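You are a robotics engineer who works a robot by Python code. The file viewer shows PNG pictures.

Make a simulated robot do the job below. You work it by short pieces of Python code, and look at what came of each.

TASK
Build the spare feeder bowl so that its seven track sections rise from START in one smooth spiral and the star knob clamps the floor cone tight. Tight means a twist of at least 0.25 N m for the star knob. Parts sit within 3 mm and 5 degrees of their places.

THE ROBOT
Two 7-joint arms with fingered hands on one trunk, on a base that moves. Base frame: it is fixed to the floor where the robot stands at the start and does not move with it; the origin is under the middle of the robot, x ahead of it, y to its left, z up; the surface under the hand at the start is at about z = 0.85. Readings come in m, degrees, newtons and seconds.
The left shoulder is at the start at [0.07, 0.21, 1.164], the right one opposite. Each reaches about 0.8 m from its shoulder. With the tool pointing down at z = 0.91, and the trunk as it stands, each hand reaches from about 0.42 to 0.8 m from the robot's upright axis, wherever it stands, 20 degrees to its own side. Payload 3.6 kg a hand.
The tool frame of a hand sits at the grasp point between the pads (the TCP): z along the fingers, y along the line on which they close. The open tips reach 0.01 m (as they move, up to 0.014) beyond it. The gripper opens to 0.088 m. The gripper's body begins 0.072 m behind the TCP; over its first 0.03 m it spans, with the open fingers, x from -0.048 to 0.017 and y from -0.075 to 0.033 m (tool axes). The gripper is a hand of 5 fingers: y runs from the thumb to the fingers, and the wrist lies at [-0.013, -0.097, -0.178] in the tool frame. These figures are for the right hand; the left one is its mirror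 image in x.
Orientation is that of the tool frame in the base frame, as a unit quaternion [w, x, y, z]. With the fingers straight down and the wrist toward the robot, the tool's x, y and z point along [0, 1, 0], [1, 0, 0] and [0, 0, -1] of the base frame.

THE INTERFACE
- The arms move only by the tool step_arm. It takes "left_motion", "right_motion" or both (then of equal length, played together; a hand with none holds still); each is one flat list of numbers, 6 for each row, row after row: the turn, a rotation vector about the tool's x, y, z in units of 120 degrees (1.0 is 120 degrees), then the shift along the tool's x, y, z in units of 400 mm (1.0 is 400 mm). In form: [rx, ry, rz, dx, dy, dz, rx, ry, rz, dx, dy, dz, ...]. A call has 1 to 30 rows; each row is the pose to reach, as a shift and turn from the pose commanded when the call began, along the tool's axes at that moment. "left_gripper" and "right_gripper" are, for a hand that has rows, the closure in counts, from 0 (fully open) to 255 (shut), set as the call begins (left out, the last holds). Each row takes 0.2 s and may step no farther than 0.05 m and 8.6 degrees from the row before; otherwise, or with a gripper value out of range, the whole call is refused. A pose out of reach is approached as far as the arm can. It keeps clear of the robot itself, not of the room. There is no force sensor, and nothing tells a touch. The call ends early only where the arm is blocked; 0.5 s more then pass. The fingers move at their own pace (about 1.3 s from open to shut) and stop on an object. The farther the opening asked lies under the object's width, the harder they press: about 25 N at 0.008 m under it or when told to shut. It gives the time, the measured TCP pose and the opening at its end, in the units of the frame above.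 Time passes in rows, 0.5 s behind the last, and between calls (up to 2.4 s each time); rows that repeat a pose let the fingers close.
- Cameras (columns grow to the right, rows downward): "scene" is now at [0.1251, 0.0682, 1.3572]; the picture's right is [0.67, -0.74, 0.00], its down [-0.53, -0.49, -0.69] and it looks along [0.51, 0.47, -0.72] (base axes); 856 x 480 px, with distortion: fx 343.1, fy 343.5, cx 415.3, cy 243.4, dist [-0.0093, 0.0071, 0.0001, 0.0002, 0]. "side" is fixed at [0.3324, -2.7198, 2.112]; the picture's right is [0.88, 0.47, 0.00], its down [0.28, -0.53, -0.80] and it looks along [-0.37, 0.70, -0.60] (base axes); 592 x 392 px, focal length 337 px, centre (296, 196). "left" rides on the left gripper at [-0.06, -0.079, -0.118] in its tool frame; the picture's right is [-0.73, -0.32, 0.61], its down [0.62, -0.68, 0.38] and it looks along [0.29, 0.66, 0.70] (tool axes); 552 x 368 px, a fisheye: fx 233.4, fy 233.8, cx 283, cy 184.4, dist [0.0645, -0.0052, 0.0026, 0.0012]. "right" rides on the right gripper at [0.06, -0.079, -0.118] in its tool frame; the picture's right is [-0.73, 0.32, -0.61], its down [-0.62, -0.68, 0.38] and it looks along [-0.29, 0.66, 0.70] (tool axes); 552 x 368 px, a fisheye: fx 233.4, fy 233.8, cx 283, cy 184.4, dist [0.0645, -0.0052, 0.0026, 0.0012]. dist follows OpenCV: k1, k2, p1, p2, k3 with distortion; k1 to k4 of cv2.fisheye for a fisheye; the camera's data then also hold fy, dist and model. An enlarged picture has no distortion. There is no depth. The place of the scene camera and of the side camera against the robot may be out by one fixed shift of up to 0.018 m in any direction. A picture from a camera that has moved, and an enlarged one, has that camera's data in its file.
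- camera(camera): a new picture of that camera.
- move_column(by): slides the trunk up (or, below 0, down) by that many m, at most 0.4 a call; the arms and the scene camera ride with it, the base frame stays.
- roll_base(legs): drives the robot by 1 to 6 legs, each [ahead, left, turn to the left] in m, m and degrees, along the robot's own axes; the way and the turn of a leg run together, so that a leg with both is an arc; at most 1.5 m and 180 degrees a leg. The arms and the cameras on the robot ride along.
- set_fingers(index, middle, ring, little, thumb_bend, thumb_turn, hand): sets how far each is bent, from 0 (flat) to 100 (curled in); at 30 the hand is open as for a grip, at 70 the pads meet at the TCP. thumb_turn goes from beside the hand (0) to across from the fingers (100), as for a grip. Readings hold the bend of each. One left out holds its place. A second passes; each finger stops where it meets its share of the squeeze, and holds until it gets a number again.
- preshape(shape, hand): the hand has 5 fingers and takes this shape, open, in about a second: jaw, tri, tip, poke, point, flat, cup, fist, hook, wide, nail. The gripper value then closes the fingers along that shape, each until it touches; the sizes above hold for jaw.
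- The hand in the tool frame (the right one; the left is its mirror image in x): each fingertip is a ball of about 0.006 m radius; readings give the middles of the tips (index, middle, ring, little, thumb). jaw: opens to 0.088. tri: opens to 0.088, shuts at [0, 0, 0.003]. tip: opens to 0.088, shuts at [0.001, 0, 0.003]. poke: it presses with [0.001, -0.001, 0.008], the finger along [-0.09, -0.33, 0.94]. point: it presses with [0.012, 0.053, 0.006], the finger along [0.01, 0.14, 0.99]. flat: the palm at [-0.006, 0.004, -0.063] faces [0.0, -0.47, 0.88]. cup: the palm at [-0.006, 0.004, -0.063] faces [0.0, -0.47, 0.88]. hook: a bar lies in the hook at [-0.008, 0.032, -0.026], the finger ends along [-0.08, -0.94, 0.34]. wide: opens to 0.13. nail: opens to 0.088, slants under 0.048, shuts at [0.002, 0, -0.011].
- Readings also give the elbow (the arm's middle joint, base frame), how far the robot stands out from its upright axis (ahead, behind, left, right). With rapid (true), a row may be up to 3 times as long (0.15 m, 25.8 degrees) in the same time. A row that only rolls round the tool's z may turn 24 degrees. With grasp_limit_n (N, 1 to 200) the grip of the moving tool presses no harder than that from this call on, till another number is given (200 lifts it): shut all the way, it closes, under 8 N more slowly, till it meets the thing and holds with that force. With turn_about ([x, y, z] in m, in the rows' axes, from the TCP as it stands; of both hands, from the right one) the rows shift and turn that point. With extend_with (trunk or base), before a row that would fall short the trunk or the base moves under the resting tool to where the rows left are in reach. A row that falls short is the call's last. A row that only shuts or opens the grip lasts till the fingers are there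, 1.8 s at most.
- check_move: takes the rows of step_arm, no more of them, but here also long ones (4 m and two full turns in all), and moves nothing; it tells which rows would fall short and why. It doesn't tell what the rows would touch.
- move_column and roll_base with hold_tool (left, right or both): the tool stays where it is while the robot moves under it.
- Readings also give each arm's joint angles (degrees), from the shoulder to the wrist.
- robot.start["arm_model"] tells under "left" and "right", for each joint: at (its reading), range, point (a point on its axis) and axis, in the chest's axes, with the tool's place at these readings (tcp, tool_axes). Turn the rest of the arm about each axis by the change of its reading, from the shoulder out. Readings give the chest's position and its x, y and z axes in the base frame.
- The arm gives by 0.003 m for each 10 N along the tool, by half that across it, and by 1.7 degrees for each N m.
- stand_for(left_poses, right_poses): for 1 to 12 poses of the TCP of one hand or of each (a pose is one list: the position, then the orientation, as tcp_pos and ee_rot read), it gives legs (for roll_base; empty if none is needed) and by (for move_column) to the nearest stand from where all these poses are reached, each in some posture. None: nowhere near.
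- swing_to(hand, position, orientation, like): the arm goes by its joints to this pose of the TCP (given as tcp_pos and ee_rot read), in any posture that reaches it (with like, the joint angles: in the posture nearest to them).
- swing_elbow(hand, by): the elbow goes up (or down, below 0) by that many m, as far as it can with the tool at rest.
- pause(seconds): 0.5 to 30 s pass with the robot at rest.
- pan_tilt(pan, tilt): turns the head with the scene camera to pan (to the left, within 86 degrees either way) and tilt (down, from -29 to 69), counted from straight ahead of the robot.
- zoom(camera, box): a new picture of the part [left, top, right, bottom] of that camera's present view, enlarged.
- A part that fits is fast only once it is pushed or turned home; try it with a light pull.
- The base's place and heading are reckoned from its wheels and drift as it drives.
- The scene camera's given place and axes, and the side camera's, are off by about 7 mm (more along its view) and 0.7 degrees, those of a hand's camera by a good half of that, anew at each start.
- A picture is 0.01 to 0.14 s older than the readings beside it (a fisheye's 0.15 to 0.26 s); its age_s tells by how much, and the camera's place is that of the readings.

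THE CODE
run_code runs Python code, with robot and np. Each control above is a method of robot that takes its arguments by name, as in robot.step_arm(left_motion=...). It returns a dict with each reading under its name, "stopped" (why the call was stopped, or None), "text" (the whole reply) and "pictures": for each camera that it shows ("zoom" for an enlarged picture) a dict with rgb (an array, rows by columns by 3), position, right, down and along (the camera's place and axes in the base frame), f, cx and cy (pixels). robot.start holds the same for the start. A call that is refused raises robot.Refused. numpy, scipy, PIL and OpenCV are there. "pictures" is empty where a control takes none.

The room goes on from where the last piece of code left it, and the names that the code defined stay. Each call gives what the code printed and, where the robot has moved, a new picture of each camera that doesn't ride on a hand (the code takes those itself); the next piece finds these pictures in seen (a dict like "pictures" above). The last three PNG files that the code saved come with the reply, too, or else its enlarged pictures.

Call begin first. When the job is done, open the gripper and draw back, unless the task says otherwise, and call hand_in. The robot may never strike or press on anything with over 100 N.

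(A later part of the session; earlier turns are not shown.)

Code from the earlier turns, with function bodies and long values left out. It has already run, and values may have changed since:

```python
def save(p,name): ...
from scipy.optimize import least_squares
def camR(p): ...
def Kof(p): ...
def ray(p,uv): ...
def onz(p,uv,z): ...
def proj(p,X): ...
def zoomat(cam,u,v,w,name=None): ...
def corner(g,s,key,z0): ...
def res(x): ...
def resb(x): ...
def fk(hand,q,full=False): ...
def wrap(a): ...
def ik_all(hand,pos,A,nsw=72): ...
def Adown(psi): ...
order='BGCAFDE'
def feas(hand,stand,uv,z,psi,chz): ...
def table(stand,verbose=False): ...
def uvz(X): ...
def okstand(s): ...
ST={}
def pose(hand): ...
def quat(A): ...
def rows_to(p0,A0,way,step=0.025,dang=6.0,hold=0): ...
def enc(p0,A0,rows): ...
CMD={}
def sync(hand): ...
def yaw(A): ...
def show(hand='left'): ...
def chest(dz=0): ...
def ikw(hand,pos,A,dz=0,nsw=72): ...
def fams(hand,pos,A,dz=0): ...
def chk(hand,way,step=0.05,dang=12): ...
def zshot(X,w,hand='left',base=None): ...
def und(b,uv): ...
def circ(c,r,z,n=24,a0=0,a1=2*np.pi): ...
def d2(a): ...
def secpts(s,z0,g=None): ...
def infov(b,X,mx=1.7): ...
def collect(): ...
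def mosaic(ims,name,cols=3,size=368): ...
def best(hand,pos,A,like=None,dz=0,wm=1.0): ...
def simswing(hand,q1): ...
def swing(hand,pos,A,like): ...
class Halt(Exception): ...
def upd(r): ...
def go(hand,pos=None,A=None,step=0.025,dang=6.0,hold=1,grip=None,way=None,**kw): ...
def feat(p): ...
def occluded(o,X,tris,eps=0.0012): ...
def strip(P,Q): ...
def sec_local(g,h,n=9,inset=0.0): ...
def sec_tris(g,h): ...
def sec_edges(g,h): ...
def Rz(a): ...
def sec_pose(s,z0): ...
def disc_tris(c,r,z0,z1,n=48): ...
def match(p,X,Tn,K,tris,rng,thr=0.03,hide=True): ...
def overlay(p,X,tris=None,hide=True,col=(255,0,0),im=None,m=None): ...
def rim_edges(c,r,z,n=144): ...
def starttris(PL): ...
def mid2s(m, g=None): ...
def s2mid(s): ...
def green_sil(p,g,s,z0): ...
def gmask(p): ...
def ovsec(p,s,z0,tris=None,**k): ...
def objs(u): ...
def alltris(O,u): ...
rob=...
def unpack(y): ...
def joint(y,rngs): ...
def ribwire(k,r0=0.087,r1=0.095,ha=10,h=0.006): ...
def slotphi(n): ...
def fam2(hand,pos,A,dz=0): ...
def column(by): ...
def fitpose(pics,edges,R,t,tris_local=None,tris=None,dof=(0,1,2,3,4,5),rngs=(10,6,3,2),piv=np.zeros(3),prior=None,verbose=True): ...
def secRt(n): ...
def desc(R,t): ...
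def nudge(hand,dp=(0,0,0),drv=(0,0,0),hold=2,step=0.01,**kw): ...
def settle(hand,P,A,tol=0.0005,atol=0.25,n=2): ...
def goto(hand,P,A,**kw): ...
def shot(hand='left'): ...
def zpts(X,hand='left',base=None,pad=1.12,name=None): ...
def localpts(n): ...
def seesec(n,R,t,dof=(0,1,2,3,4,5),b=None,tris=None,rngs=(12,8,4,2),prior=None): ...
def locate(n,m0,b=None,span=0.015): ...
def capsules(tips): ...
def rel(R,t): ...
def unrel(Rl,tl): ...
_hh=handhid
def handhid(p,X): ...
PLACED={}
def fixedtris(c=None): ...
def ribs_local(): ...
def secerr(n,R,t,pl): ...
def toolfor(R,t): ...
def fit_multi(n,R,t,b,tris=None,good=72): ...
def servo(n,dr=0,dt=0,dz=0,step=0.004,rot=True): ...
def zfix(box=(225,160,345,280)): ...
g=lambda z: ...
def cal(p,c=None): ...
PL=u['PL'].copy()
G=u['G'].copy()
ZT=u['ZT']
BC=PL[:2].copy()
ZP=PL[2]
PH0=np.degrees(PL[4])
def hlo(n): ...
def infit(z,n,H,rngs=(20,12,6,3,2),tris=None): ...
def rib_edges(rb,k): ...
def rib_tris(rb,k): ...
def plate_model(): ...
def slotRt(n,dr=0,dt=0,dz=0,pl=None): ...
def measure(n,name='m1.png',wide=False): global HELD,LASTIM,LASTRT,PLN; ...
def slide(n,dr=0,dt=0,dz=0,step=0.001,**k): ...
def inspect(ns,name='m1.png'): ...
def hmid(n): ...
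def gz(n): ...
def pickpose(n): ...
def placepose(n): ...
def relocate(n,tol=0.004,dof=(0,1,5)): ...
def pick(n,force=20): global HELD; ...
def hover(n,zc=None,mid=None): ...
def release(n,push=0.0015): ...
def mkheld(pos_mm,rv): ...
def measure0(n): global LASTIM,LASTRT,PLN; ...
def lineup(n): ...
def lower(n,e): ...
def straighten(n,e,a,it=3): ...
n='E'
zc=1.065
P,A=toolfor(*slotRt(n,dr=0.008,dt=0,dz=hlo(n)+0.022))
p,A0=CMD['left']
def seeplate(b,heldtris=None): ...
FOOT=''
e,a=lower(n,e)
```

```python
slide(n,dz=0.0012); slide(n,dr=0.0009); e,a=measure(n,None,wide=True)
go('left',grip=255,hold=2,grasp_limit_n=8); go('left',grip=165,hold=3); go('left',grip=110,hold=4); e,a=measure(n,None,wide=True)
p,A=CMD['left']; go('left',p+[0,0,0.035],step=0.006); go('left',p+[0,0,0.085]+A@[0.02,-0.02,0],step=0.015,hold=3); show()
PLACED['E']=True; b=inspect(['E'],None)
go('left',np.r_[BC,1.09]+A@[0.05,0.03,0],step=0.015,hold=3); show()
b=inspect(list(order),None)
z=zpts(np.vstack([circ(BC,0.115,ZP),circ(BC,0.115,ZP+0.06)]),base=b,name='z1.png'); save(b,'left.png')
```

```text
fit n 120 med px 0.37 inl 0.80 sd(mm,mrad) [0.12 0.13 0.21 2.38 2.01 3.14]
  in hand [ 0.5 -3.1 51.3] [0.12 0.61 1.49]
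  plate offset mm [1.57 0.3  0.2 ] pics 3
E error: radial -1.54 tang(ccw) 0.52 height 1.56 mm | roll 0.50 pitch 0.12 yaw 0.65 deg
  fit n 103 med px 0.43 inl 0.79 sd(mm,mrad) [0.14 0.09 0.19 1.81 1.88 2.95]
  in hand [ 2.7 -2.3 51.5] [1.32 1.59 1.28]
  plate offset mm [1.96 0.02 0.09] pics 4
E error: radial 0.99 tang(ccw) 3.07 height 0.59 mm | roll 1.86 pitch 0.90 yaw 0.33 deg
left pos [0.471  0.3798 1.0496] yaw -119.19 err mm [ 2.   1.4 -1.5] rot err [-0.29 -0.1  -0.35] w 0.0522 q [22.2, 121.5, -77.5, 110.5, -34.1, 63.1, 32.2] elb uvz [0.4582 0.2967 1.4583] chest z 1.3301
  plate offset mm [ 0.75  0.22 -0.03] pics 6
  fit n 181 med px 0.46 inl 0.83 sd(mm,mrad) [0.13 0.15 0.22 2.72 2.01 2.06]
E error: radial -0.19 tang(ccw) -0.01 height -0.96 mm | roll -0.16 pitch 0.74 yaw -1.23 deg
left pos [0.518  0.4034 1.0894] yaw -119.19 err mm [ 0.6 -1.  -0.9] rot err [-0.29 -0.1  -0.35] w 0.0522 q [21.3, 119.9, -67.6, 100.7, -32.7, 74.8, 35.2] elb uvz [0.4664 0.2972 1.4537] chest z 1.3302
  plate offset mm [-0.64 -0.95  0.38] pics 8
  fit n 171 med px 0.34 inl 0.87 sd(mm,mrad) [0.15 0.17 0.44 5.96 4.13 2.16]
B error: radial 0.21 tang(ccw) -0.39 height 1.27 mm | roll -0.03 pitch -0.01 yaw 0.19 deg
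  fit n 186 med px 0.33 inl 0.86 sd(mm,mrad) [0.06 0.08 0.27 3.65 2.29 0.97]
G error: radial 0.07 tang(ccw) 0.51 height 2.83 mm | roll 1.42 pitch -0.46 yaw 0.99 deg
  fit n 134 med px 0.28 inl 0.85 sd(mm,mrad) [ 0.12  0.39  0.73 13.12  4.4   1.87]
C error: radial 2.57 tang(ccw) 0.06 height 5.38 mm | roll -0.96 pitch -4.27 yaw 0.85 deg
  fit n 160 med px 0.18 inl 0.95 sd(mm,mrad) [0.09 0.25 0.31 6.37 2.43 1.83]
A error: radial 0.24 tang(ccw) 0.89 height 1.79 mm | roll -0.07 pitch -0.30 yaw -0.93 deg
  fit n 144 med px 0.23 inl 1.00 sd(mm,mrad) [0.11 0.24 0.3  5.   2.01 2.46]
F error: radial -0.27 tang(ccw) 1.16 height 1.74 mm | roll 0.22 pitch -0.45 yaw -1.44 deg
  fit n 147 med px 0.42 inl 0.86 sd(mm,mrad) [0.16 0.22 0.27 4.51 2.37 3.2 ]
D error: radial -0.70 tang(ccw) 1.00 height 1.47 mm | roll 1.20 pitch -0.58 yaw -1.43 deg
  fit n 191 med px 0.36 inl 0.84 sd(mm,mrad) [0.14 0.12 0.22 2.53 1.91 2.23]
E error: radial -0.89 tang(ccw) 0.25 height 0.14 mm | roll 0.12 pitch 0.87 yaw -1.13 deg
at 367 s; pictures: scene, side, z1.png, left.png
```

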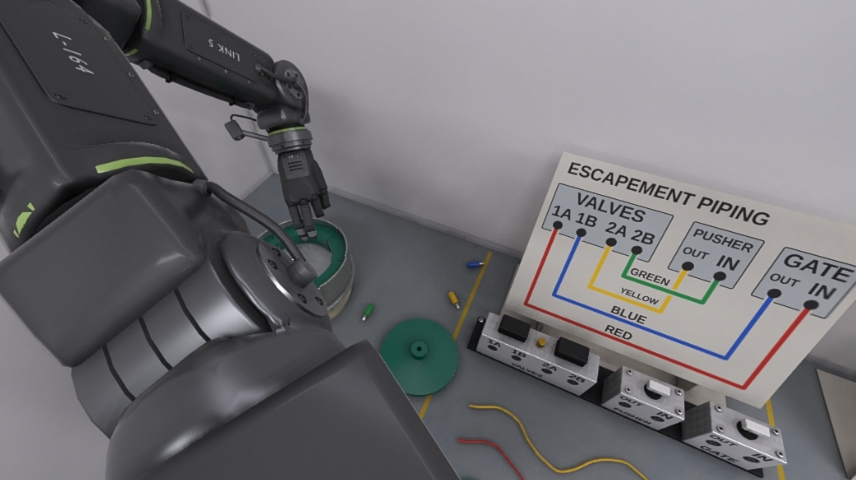

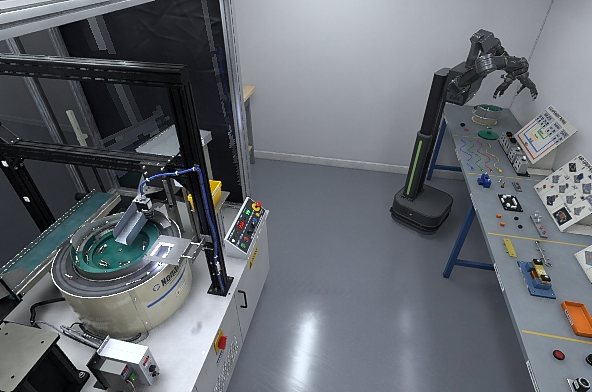

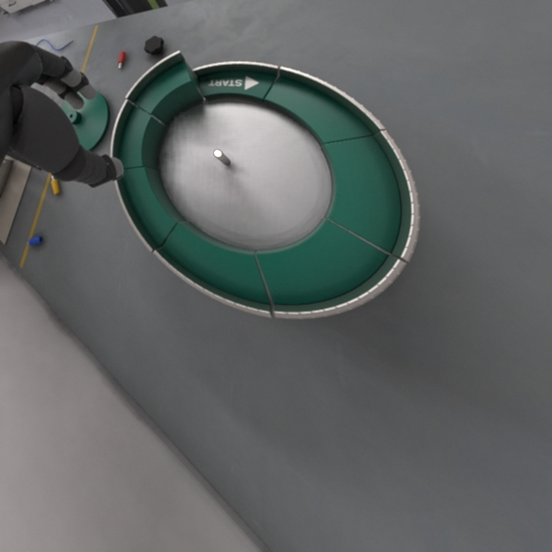

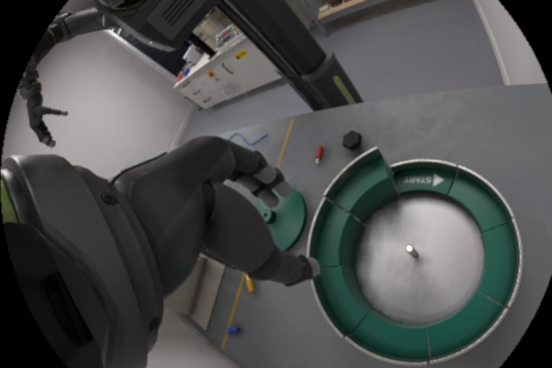

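```python
CONE=np.array([0.535,0.158]); KN=np.array([0.336,0.25])
for dz in(0,0.06):
  for psi in range(-180,180,30):
    o=[]
    for PP in (np.r_[CONE,0.875],np.r_[CONE,1.04],np.r_[BC,1.04],np.r_[BC,0.95],np.r_[KN,0.87]):
        Q,EL,m=ikw('left',PP,Adown(psi),dz); k=(Q[:,2]<20)&(Q[:,1]>40)&(Q[:,0]<110)
        if k.any(): i=np.where(k)[0][m[k].argmax()]; o.append('%3d %-36s'%(m[i],np.round(Q[i]).astype(int).tolist()))
        else: o.append('  - %-36s'%'')
    print(dz,'%4d'%psi,'|'.join(x[:4] for x in o),o[0][4:],o[3][4:],o[4][4:])
```

```text
0 -180  17 | 16 | 20 | 26 | 16  [75, 57, -127, 106, 102, -63, -128]  [-38, 113, -36, 96, -56, 55, -4]     [-21, 82, -53, 128, 65, -61, -123]  
0 -150  25 | 16 | 19 | 22 |  0  [63, 68, -113, 106, 107, -56, -114]  [-40, 112, -38, 86, -30, 59, -3]     [-66, 48, 13, 124, 69, -79, -129]   
0 -120  34 | 12 | 14 | 19 | 23  [30, 76, -79, 110, 105, -45, -97]    [-45, 112, -44, 81, 0, 61, -2]       [-11, 94, -76, 121, 126, -14, -139] 
0  -90  28 |  5 | 17 | 22 | 24  [-34, 59, -5, 115, 83, -50, -71]     [2, 104, -79, 82, -1, 58, 21]        [-26, 94, -71, 119, -126, -19, 134] 
0  -60  21 |  - | 24 | 34 | 24  [-43, 69, -11, 122, 50, -21, -14]    [36, 109, -109, 88, 7, 47, 35]       [-2, 91, -104, 120, -96, -38, 125]  
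0  -30  15 |  - | 21 | 36 | 20  [-49, 41, 2, 128, 22, -37, 11]       [2, 110, -93, 98, 60, 43, 16]        [0, 85, -113, 122, -77, -60, 129]   
0    0  12 |  - | 18 | 34 | 10  [-45, 41, -9, 132, -12, -54, 59]     [6, 112, -97, 110, 97, 38, 4]        [-50, 77, -61, 126, -64, -71, 135]  
0   30   - |  - | 14 | 24 |  2                                       [51, 120, -123, 120, -26, -29, 138]  [-63, 65, -41, 130, -50, -79, 139]  
0   60   - |  - |  8 | 18 |  -                                       [68, 121, -128, 125, 8, -50, 126]                                        
0   90   - |  - |  9 | 17 |  -                                       [42, 109, -105, 124, 30, -64, 153]                                       
0  120   5 |  - | 16 | 26 |  -  [80, 41, -140, 115, 77, -75, -147]   [-28, 113, -45, 118, -118, 52, -2]                                       
0  150  10 |  8 | 21 | 28 | 10  [80, 47, -136, 109, 93, -68, -138]   [-33, 114, -38, 107, -86, 53, -3]    [55, 72, -136, 132, 51, -67, -122]  
0.06 -180  20 |  7 | 26 | 14 | 28  [63, 52, -122, 94, -79, 60, 48]      [-50, 94, -11, 87, -76, 66, 3]       [19, 74, -98, 115, 67, -52, -123]   
0.06 -150  29 | 14 | 23 | 12 | 32  [58, 59, -117, 94, 112, -49, -122]   [-49, 91, -12, 77, -56, 68, 10]      [-30, 76, -45, 111, 82, -43, -123]  
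0.06 -120  43 | 18 | 18 | 17 | 35  [39, 68, -96, 98, 113, -38, -106]    [-41, 93, -28, 71, -28, 64, 15]      [-23, 82, -62, 109, 120, -19, -135] 
0.06  -90  40 | 12 | 21 | 23 | 36  [-21, 60, -25, 103, 88, -40, -78]    [-14, 94, -65, 72, -1, 57, 19]       [-22, 83, -73, 107, 39, 16, -32]    
0.06  -60  34 |  4 | 33 | 33 | 36  [-29, 63, -26, 110, 55, -18, -25]    [27, 97, -109, 79, 22, 48, 24]       [-7, 80, -97, 108, -97, -37, 128]   
0.06  -30  28 |  - | 31 | 38 | 27  [-35, 57, -24, 116, -6, -27, 51]     [20, 100, -108, 89, 58, 40, 15]      [-24, 76, -84, 110, 102, 54, -49]   
0.06    0  25 |  - | 29 | 41 | 18  [-38, 43, -20, 119, -19, -48, 71]    [6, 101, -98, 101, 101, 39, 1]       [-46, 68, -58, 113, -64, -63, 135]  
0.06   30   6 |  - | 20 | 24 |  8  [-28, 41, -31, 119, -23, -74, 98]    [-37, 103, -60, 110, 139, 49, -1]    [-57, 55, -40, 117, -51, -70, 137]  
0.06   60   - |  - | 14 | 18 |  3                                       [51, 103, -126, 116, -3, -51, 153]   [-60, 41, -27, 120, -38, -78, 138]  
0.06   90   - |  - | 15 | 13 |  -                                       [68, 101, -133, 115, 25, -63, 157]                                       
0.06  120   1 |  1 | 22 | 21 |  6  [62, 42, -125, 103, -111, 80, 28]    [-36, 99, -34, 109, -124, 59, -4]    [46, 53, -140, 121, 38, -74, -127]  
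0.06  150  14 |  3 | 27 | 17 | 18  [69, 43, -132, 97, 91, -65, -142]    [-41, 97, -22, 98, -98, 63, -2]      [41, 65, -126, 119, 52, -62, -124]
at 367 s; pictures: none, as the robot has not moved
```

```python
r=column(0.06)
A=Adown(-120); r=chk('left',[(np.r_[0.53,0.30,1.09],A),(np.r_[CONE+[0.03,0.02],1.0],A),(np.r_[CONE,0.875],A),(np.r_[CONE,1.0],A),(np.r_[0.52,0.25,1.05],A),(np.r_[BC,1.05],Adown(-75)),(np.r_[BC,0.95],Adown(-75))])
go('left',way=[(np.r_[0.53,0.30,1.09],A),(np.r_[CONE+[0.03,0.02],1.0],A)],step=0.02,hold=3); show()
b1=shot(); zc1=zpts(np.vstack([circ(CONE,0.085,ZT),circ(CONE,0.02,ZT+0.04)]),base=b1,name='z1.png'); zh1=zpts(np.vstack([circ(CONE,0.025,ZT+0.01),circ(CONE,0.025,ZT+0.04)]),base=b1,name='z2.png')
```

```text
every row is in reach
left fingertips at the last pose, as now bent (base frame): [[0.49, 0.424, 0.947], [0.504, 0.428, 0.947], [0.507, 0.467, 0.998], [0.516, 0.47, 1.003], [0.48, 0.487, 0.948]]
left pos [0.5655 0.1803 0.9982] yaw -119.80 err mm [ 0.5  2.3 -1.8] rot err [0.14 0.08 0.2 ] w 0.052 q [9.5, 81.1, -45.6, 113.1, -71.9, 57.8, 84.6] elb uvz [0.5368 0.2808 1.3301] chest z 1.3893
at 372 s; pictures: scene, side, z1.png, z2.png
```

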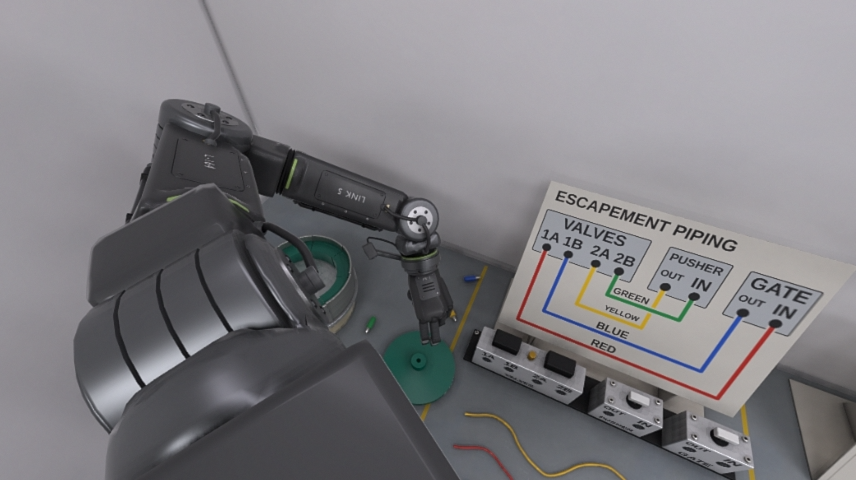

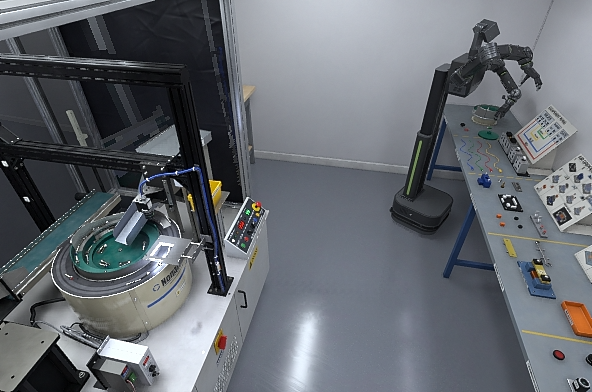

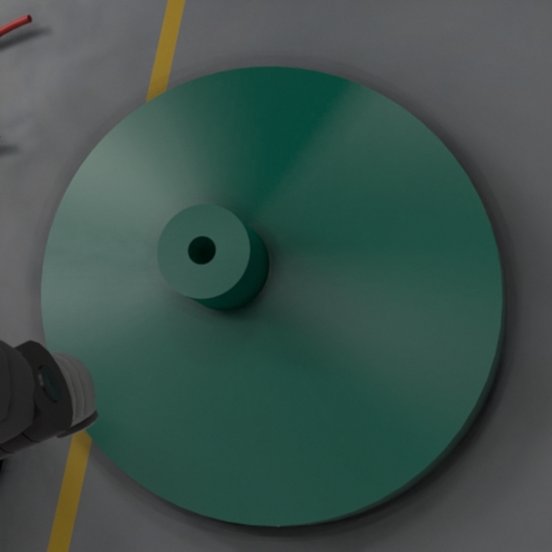

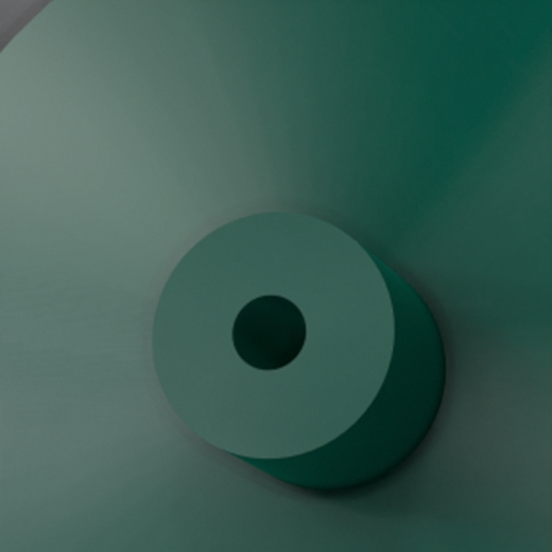

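```python
go('left',np.r_[CONE,0.945]+A@[0.04,-0.06,0],step=0.015,hold=3); show()
b2=shot(); zc2=zpts(np.vstack([circ(CONE,0.085,ZT),circ(CONE,0.02,ZT+0.04)]),base=b2); zh2=zpts(np.vstack([circ(CONE,0.025,ZT+0.01),circ(CONE,0.025,ZT+0.04)]),base=b2)
def cedge(r,z,n,kind): E=rim_edges((0,0),r,z,n); return E[0],E[1],np.full(n,kind)
def cone_edges(c):
    R,he,rh,hb,ht,ro=c; E=[cedge(R,0,120,1),cedge(R,he,120,2),cedge(rh,hb,48,2),cedge(rh,ht,48,2),cedge(ro,ht,24,2)]
    return tuple(np.concatenate([e[i] for e in E]) for i in range(3))
def cone_tris(c):
    R,he,rh,hb,ht,ro=c; L=[circ((0,0),r,z,49) for r,z in((R,0),(R,he),(rh,hb),(rh,ht),(ro,ht))]
    return np.concatenate([strip(L[i],L[i+1]) for i in range(4)])
def circfit(p,pts,z):
    X=onz(cal(p),pts,z)[:,:2]; s=np.linalg.lstsq(np.c_[2*X,np.ones(len(X))],(X**2).sum(1),rcond=None)[0]; return s[:2],np.sqrt(s[2]+s[:2]@s[:2])
print(circfit(zc1,[(275,67),(41,290),(502,290),(275,526)],ZT+0.01))
for z in(0.03,0.035,0.04): print(z,circfit(zh1,[(152,335),(394,330),(275,212),(272,458)],ZT+z),circfit(zh1,[(232,333),(306,331),(269,295),(269,370)],ZT+z))
mosaic([zc2['rgb'],zh2['rgb']],'m1.png',2,552)
```

```text
left pos [0.6006 0.1902 0.9444] yaw -119.91 err mm [ 1.   0.2 -0.6] rot err [0.   0.   0.09] w 0.052 q [12.7, 69.7, -46.8, 96.8, -75.0, 63.5, 77.6] elb uvz [0.5386 0.2539 1.2698] chest z 1.3893
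(array([0.5425, 0.1664]), np.float64(0.07599620632695275))
0.03 (array([0.5418, 0.1632]), np.float64(0.01550144947005717)) (array([0.5419, 0.1632]), np.float64(0.004739669546462743))
0.035 (array([0.5421, 0.1656]), np.float64(0.015183368534725405)) (array([0.5421, 0.1656]), np.float64(0.004642414220404365))
0.04 (array([0.5424, 0.1681]), np.float64(0.014865287599411506)) (array([0.5424, 0.1681]), np.float64(0.004545158894379446))
at 374 s; pictures: scene, side, m1.png
```

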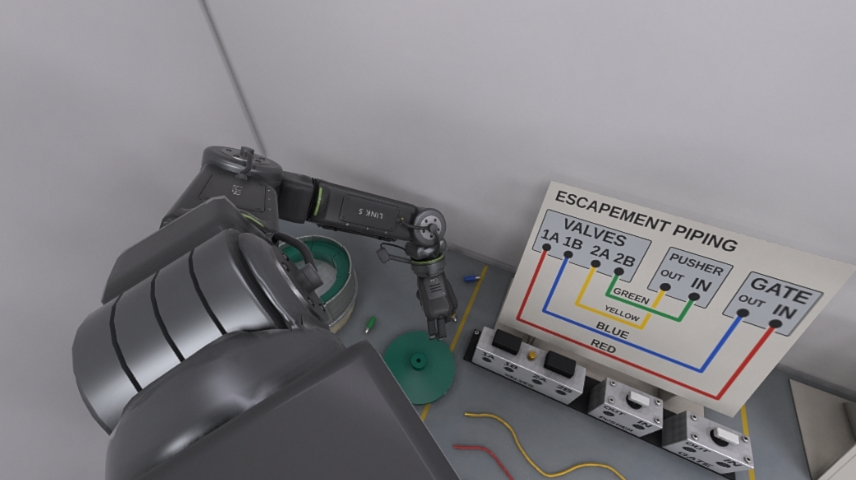

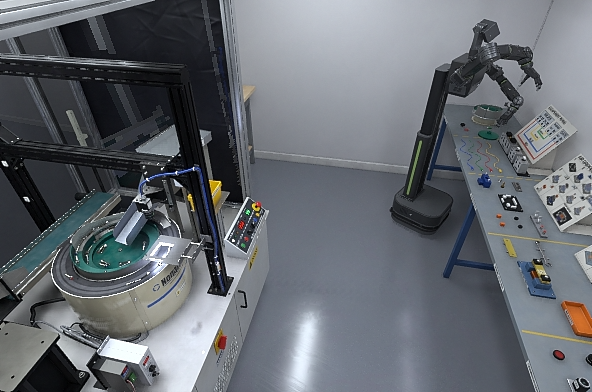

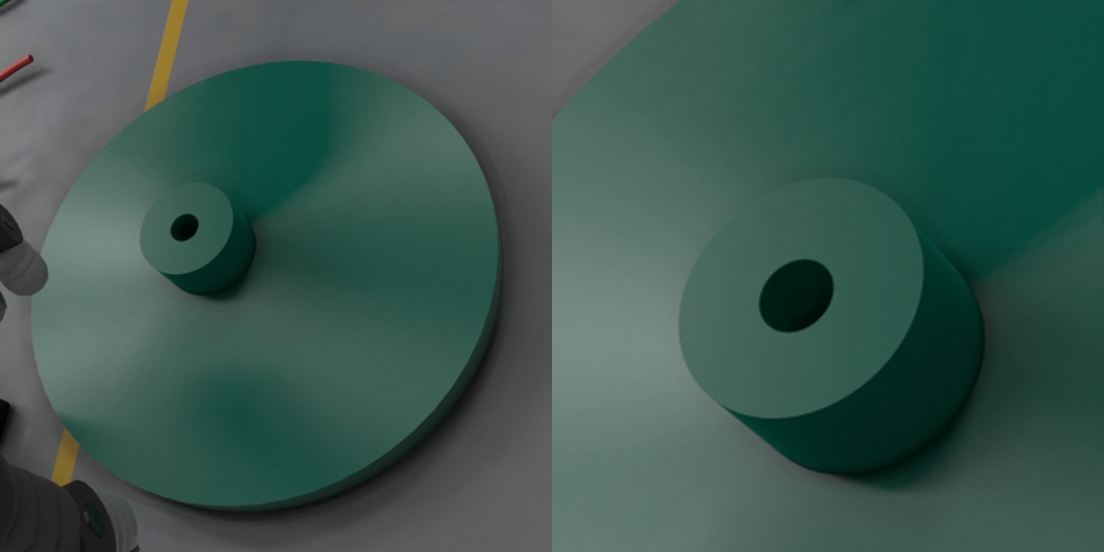

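```python
x=np.array([0.5425,0.1664,0.076,0.010,0.015,0.02,0.0375,0.0046,0,0,0])
pics=[zc1,zh1,zc2,zh2]
for p in pics: p['usegreen']=False
for rng in(16,10,5,3,2):
    def W(x,k): return np.r_[x[:2],ZT]+(x[8:] if k>=2 else 0)
    E=cone_edges(x[2:8]); M=[match(p,E[0]+W(x,k),E[1],E[2],cone_tris(x[2:8])+W(x,k),rng) for k,p in enumerate(pics)]
    def rs(x):
        E=cone_edges(x[2:8]); return np.concatenate([((proj(cal(p),E[0][idx]+W(x,k))-uv)*nr).sum(1)*w for k,(p,(idx,uv,nr,w)) in enumerate(zip(pics,M))])
    x=least_squares(lambda x:np.r_[rob(rs(x),max(0.8,rng/4)),x[8:]/0.0002],x,x_scale=0.001).x
print(x,np.median(np.abs(rs(x)))); CG=x[2:8].copy(); CONE=x[:2]+x[8:10]/2
mosaic([overlay(p,cone_edges(CG)[0]+W(x,k),cone_tris(CG)+W(x,k)) for k,p in enumerate(pics)][2:],'m1.png',2,552)
```

```text
[ 0.5424  0.1673  0.0754  0.0125  0.015   0.0209  0.0386  0.0045 -0.0001 -0.001   0.0018] 0.3756971038154785
at 374 s; pictures: m1.png
```

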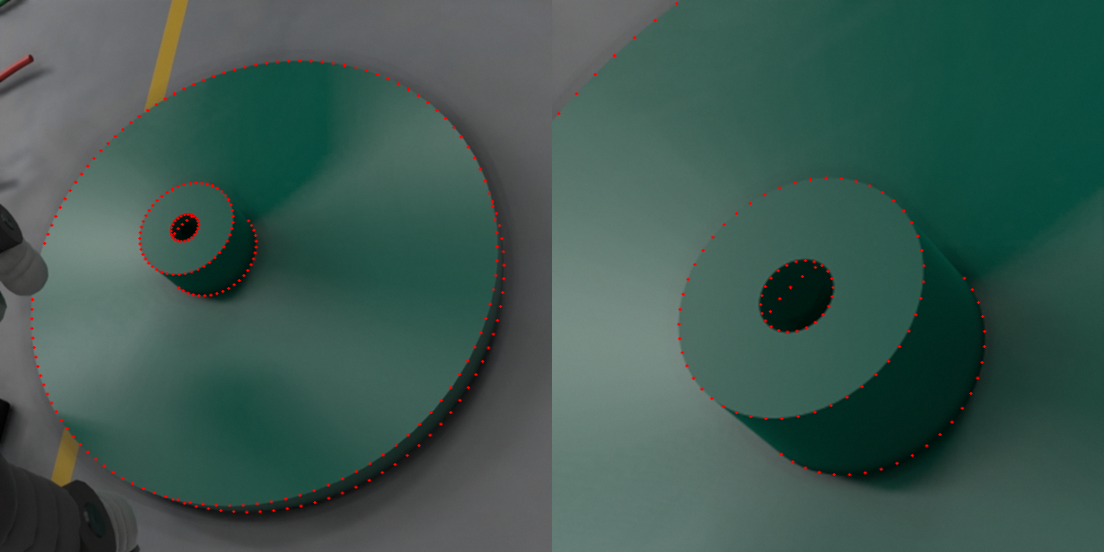

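```python
A=Adown(-120); CE=cone_edges(CG); CT=cone_tris(CG)
def seecone(R,t,dof,b=None,tris=None,rngs=(12,6,3,2)):
    b=b or shot(); z1=zpts(np.vstack([circ((0,0),0.078,0),circ((0,0),0.02,0.04)])@R.T+t,base=b,pad=1.05); z2=zpts(np.vstack([circ((0,0),0.02,0.02),circ((0,0),0.02,0.04)])@R.T+t,base=b)
    for p in(z1,z2): p['usegreen']=False
    R,t=fitpose([z1,z2],CE,R,t,CT,tris,dof=dof,piv=np.array([0,0,0.03]),rngs=rngs,prior=[0.003]*3+[0.05]*3)
    T=CT@R.T+t if tris is None else np.concatenate([CT@R.T+t,tris])
    print('cone base',t,'tilt deg',np.round(np.degrees(R[:2,2]),2)); return R,t,[overlay(p,CE[0]@R.T+t,T) for p in(z1,z2)]
goto('left',np.r_[CONE,ZT+0.075],A,step=0.012,grip=105); R,t,ims=seecone(np.eye(3),np.r_[CONE,ZT],(0,1))
assert np.linalg.norm(t[:2]-CONE)<0.004
CONE=(CONE+t[:2])/2
go('left',np.r_[CONE,ZT+0.0335]+A@[0,0.0005,0],A,step=0.006,hold=3); show(); R,t,ims=seecone(np.eye(3),np.r_[CONE,ZT],(0,1,2)); print('hub in hand',pose('left')[1].T@(t+[0,0,0.03]-pose('left')[0]))
mosaic(ims,'m1.png',2,552)
```

```text
fit n 287 med px 0.69 inl 0.62 sd(mm,mrad) [0.02 0.02]
cone base [0.5413 0.1655 0.8431] tilt deg [0. 0.]
left pos [0.542  0.1665 0.8783] yaw -119.91 err mm [0.5 0.8 1.7] rot err [-0.08  0.14  0.09] w 0.0528 q [5.7, 64.8, -51.5, 96.7, -81.1, 52.9, 77.0] elb uvz [0.521  0.251  1.2375] chest z 1.3894
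  fit n 218 med px 0.35 inl 0.90 sd(mm,mrad) [0.02 0.03 0.05]
cone base [0.5429 0.1669 0.8448] tilt deg [0. 0.]
hub in hand [ 0.0006 -0.0008  0.0035]
at 377 s; pictures: scene, side, m1.png
```

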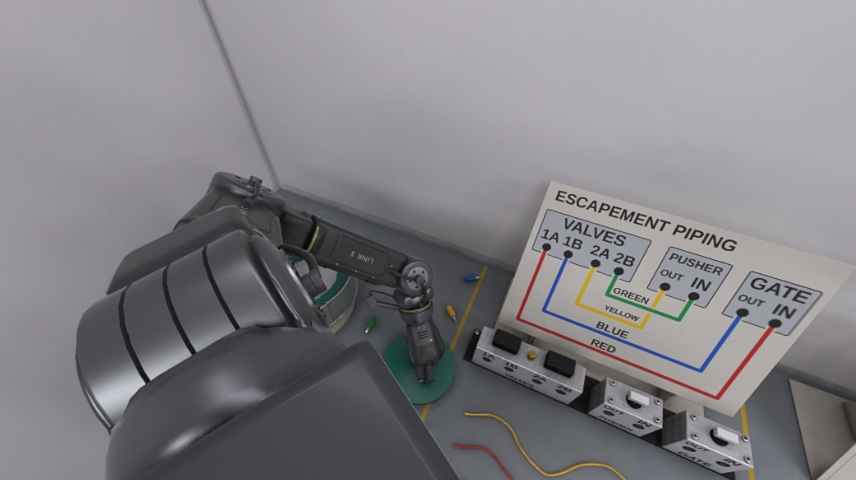

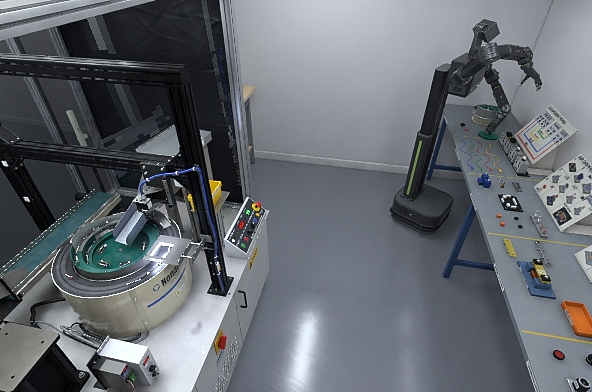

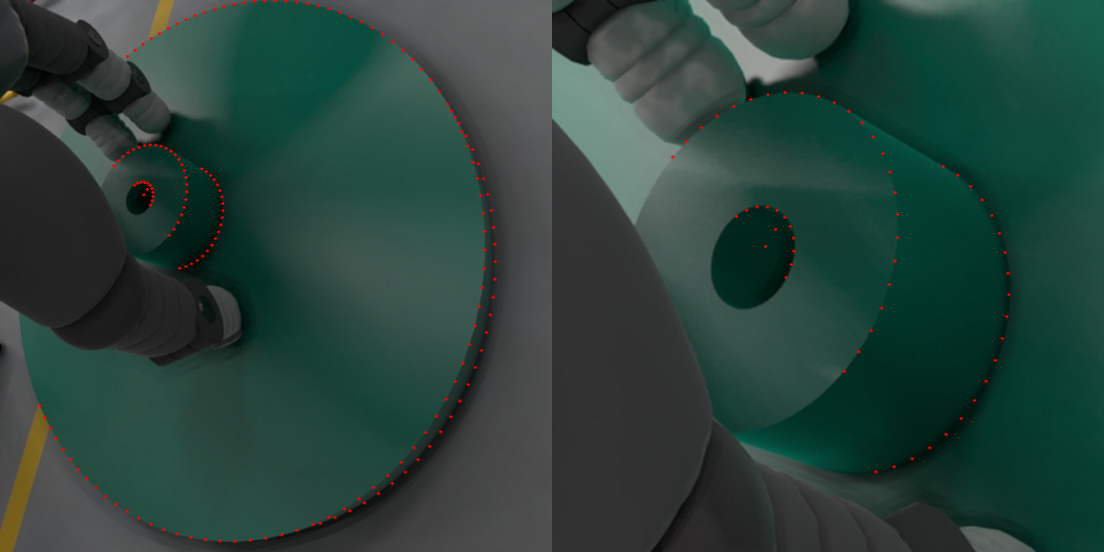

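```python
go('left',grip=255,hold=7,grasp_limit_n=25); print(ST['left_grip_width'],np.array(ST['left_fingertips'])[[0,1,4]].ravel())
HC=rel(R,t); p,A=CMD['left']; go('left',p+[0,0,0.012],step=0.003); go('left',p+[0,0,0.04],step=0.007,hold=3); show()
R,t,ims=seecone(*unrel(*HC),(0,1,2,3,4),rngs=(24,14,6,3,2)); HC=rel(R,t); print('base in hand',HC[1],ST['left_grip_width'])
mosaic(ims,'m1.png',2,552)
```

```text
0.018 [-0.0093  0.0143  0.004   0.0077  0.0142  0.0029  0.0012 -0.0212  0.0031]
left pos [0.5433 0.1667 0.9167] yaw -119.80 err mm [1.8 1.  0.1] rot err [0.06 0.22 0.2 ] w 0.0122 q [5.9, 70.6, -50.2, 104.7, -80.2, 53.0, 81.8] elb uvz [0.5253 0.2659 1.2696] chest z 1.3902
  fit n 150 med px 0.27 inl 0.93 sd(mm,mrad) [0.04 0.04 0.07 1.88 1.  ]
cone base [0.5469 0.1679 0.8795] tilt deg [ 3.62 -3.22]
base in hand [ 0.0027 -0.0028  0.0371] 0.0122
at 383 s; pictures: scene, side, m1.png
```

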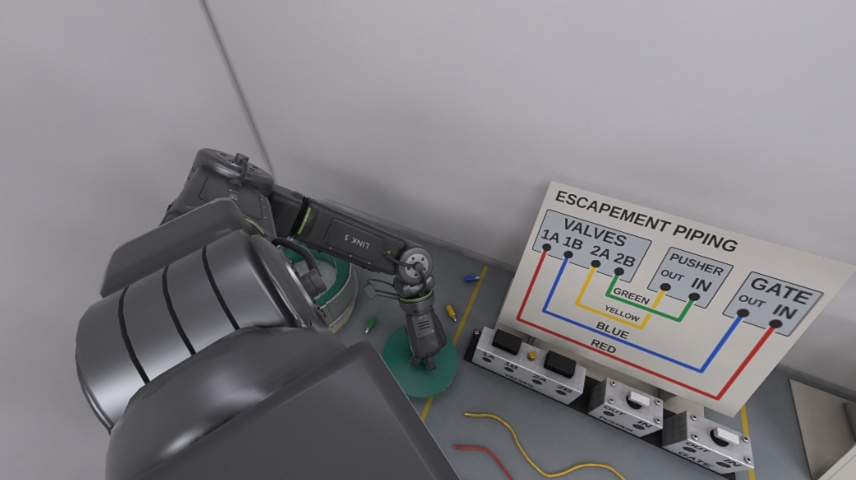

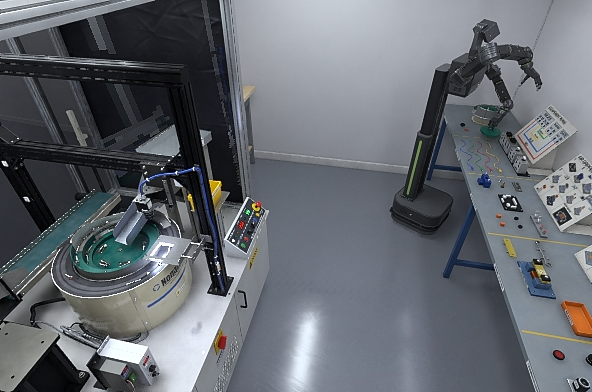

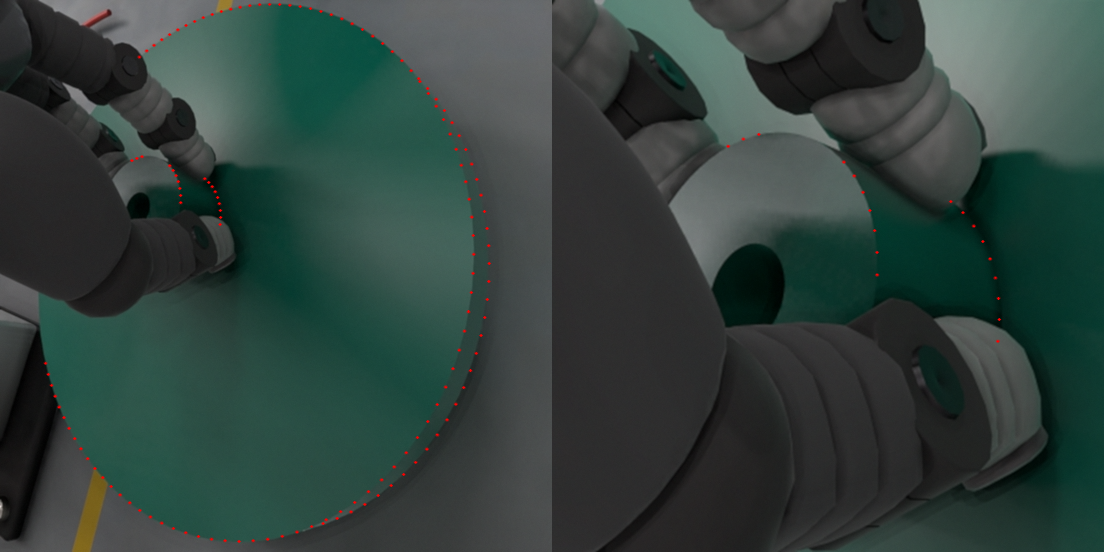

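```python
p,A=CMD['left']; go('left',p+[0,0,-0.03],step=0.008,hold=0); go('left',p+[0,0,-0.037],step=0.002,hold=2); show(); print(ST['left_fingertips'],ST['left_bend'])
go('left',grip=105,hold=5); p,A=CMD['left']; go('left',p+[0,0,0.04],step=0.008,hold=2); show()
R,t,ims=seecone(np.eye(3),np.r_[CONE+[0.005,0],ZT],(0,1,2),rngs=(30,20,10,4,2)); mosaic(ims,'m1.png',2,552)
```

```text
left pos [0.541  0.1637 0.8845] yaw -119.91 err mm [-0.5 -2.   4.9] rot err [-0.17 -0.19  0.09] w 0.0 q [5.8, 65.7, -51.5, 98.6, -81.5, 52.6, 78.4] elb uvz [0.52   0.2545 1.2453] chest z 1.3892
[[-0.0066, -0.0017, 0.0017], [0.0089, -0.0107, -0.0081], [0.0211, -0.004, -0.0541], [0.0308, -0.004, -0.0588], [-0.0003, 0.0099, -0.0038]] [72.0, 79.0, 100.0, 100.0, 79.0, 100.0]
left pos [0.5464 0.1667 0.9184] yaw -119.80 err mm [ 4.9  1.  -1.2] rot err [0.  0.  0.2] w 0.0541 q [6.1, 70.8, -50.2, 105.0, -80.2, 53.2, 82.1] elb uvz [0.5268 0.2635 1.2725] chest z 1.3898
  fit n 39 med px 0.56 inl 0.72 sd(mm,mrad) [0.08 0.15 0.3 ]
cone base [0.5514 0.1598 0.8337] tilt deg [0. 0.]
at 390 s; pictures: scene, side, m1.png
```

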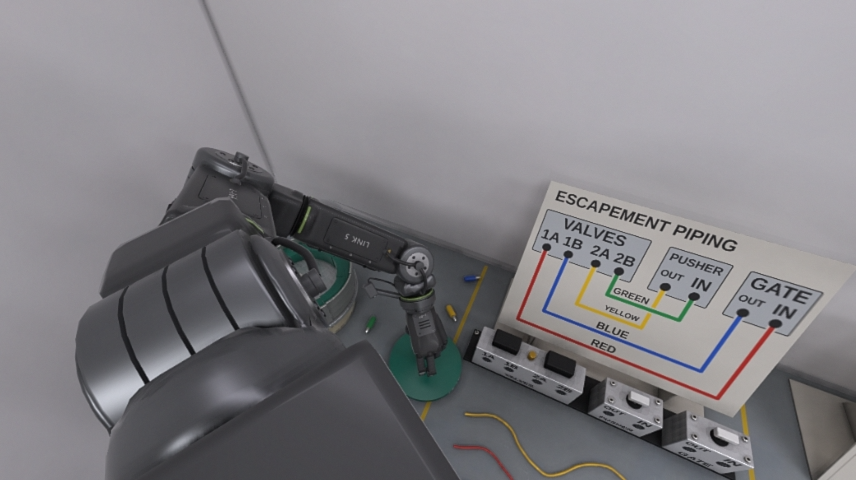

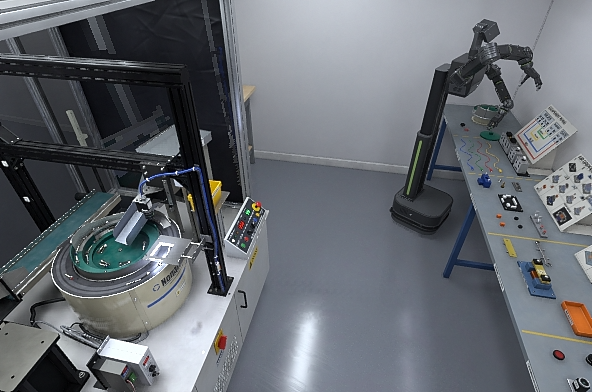

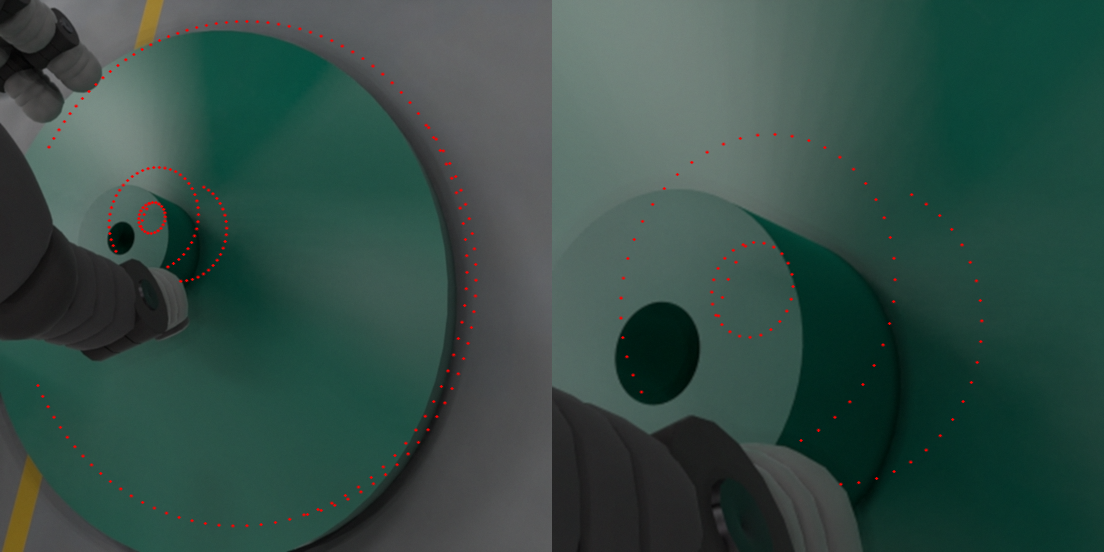

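```python
R,t,ims=seecone(np.eye(3),np.r_[CONE+[0.017,0.001],ZT],(0,1),rngs=(30,20,10,4,2)); CONE=t[:2].copy()
print('distance to valve block etc:',uvz(t))
goto('left',np.r_[CONE,ZT+0.075],A,step=0.008); R,t,ims=seecone(np.eye(3),np.r_[CONE,ZT],(0,1)); CONE=(CONE+t[:2])/2
b=shot(); mosaic([b['rgb'],ims[0]],'m1.png',2,500)
r=robot.zoom(camera='scene',box=[360,290,560,420]); save(r['pictures']['zoom'],'z1.png')
```

```text
fit n 224 med px 0.85 inl 0.58 sd(mm,mrad) [0.02 0.03]
cone base [0.5598 0.1604 0.8431] tilt deg [0. 0.]
distance to valve block etc: [ 0.5823 -0.0073  0.8431]
  fit n 290 med px 0.61 inl 0.76 sd(mm,mrad) [0.02 0.02]
cone base [0.5578 0.1599 0.8431] tilt deg [0. 0.]
at 393 s; pictures: scene, side, m1.png, z1.png
```

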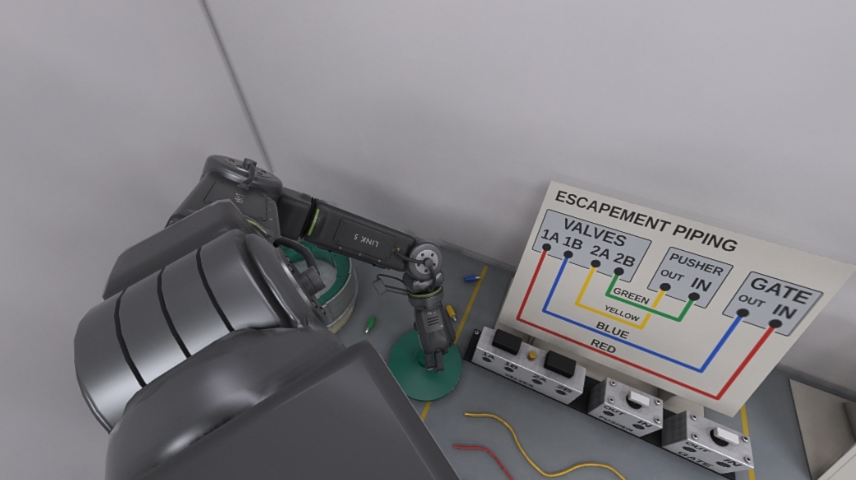

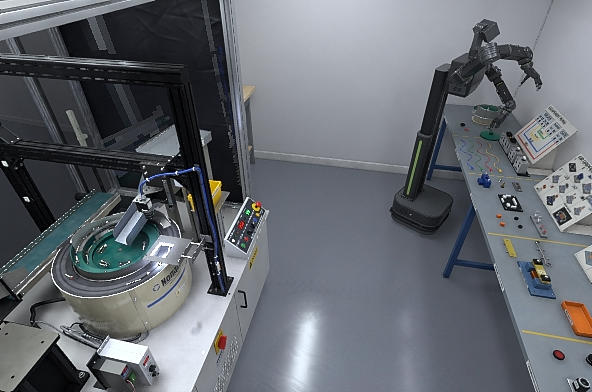

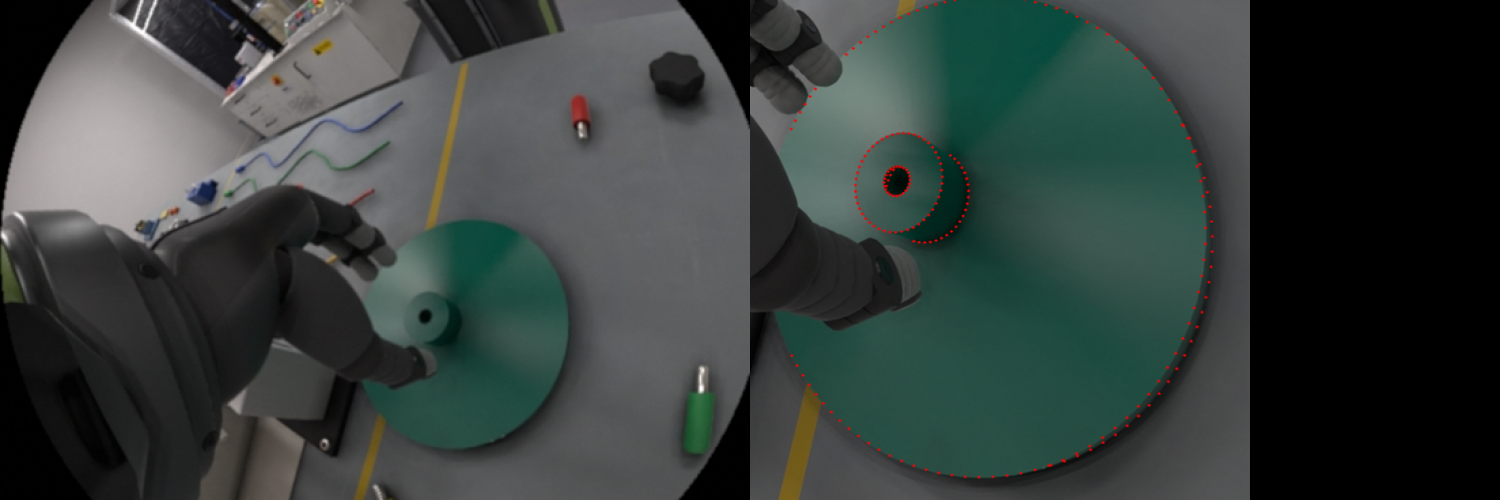

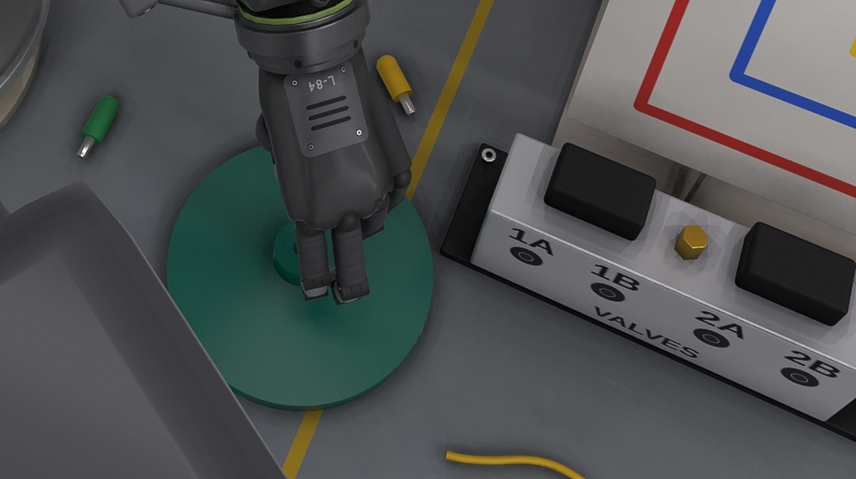

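```python
def hubpos(R,t): T,A_=pose('left'); return np.round(A_.T@(t+R@[0,0,0.03]-T)*1000,1)
def tips(): return np.round(np.array(ST['left_fingertips'])*1000,1).tolist()
go('left',np.r_[CONE,ZT+0.031]+A@[0,0.001,0],A,step=0.006,hold=3); show(); R,t,ims=seecone(np.eye(3),np.r_[CONE,ZT],(0,1,2)); print('hub',hubpos(R,t))
h=hubpos(R,t)/1000
nudge('left',A@[h[0],h[1]+0.001,0],step=0.002); R,t,ims=seecone(R,t,(0,1,2)); print('hub',hubpos(R,t))
for c in(160,172,184,196):
    go('left',grip=c,hold=3,grasp_limit_n=200); print(c,'%.4f'%(0.088*(1-c/255)),ST['left_grip_width'],ST['left_bend'],[tips()[i] for i in(0,1,4)])
R,t,ims=seecone(R,t,(0,1,2,3,4)); print('hub',hubpos(R,t))
r=robot.zoom(camera='scene',box=[385,330,485,395]); save(r['pictures']['zoom'],'z1.png'); mosaic(ims,'m1.png',2,500)
```

```text
left pos [0.5591 0.1604 0.8775] yaw -120.13 err mm [0.8 1.1 3.4] rot err [ 0.11 -0.03 -0.13] w 0.0462 q [8.7, 62.3, -51.6, 94.4, -82.4, 55.6, 78.1] elb uvz [0.5261 0.2408 1.2305] chest z 1.3897
  fit n 215 med px 0.35 inl 0.89 sd(mm,mrad) [0.02 0.03 0.05]
cone base [0.5578 0.1625 0.8442] tilt deg [0. 0.]
hub [-2.1 -1.1  3.3]
  fit n 224 med px 0.38 inl 0.86 sd(mm,mrad) [0.02 0.03 0.05]
cone base [0.5583 0.1609 0.8446] tilt deg [0. 0.]
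hub [-1.5 -1.1  3.1]
160 0.0328 0.0299 [60.0, 59.0, 99.0, 100.0, 55.0, 100.0] [[-7.1, 18.3, 2.0], [7.5, 18.7, 1.3], [-0.4, -21.1, 1.9]]
172 0.0286 0.0285 [59.0, 60.0, 97.0, 98.0, 57.0, 100.0] [[-7.2, 17.8, 2.7], [6.8, 17.9, 1.4], [-1.2, -21.7, 2.3]]
184 0.0245 0.0255 [59.0, 60.0, 100.0, 100.0, 58.0, 100.0] [[-7.2, 17.8, 2.7], [6.5, 17.7, 3.4], [-1.1, -19.4, 2.4]]
196 0.0204 0.024 [59.0, 61.0, 100.0, 100.0, 58.0, 100.0] [[-7.2, 17.8, 2.7], [6.5, 17.7, 3.4], [-1.1, -19.4, 2.4]]
  fit n 197 med px 0.38 inl 0.90 sd(mm,mrad) [0.02 0.04 0.06 1.58 0.99]
cone base [0.5577 0.1601 0.845 ] tilt deg [-0.1   0.22]
hub [-0.2 -0.3  4.9]
at 403 s; pictures: scene, side, z1.png, m1.png
```

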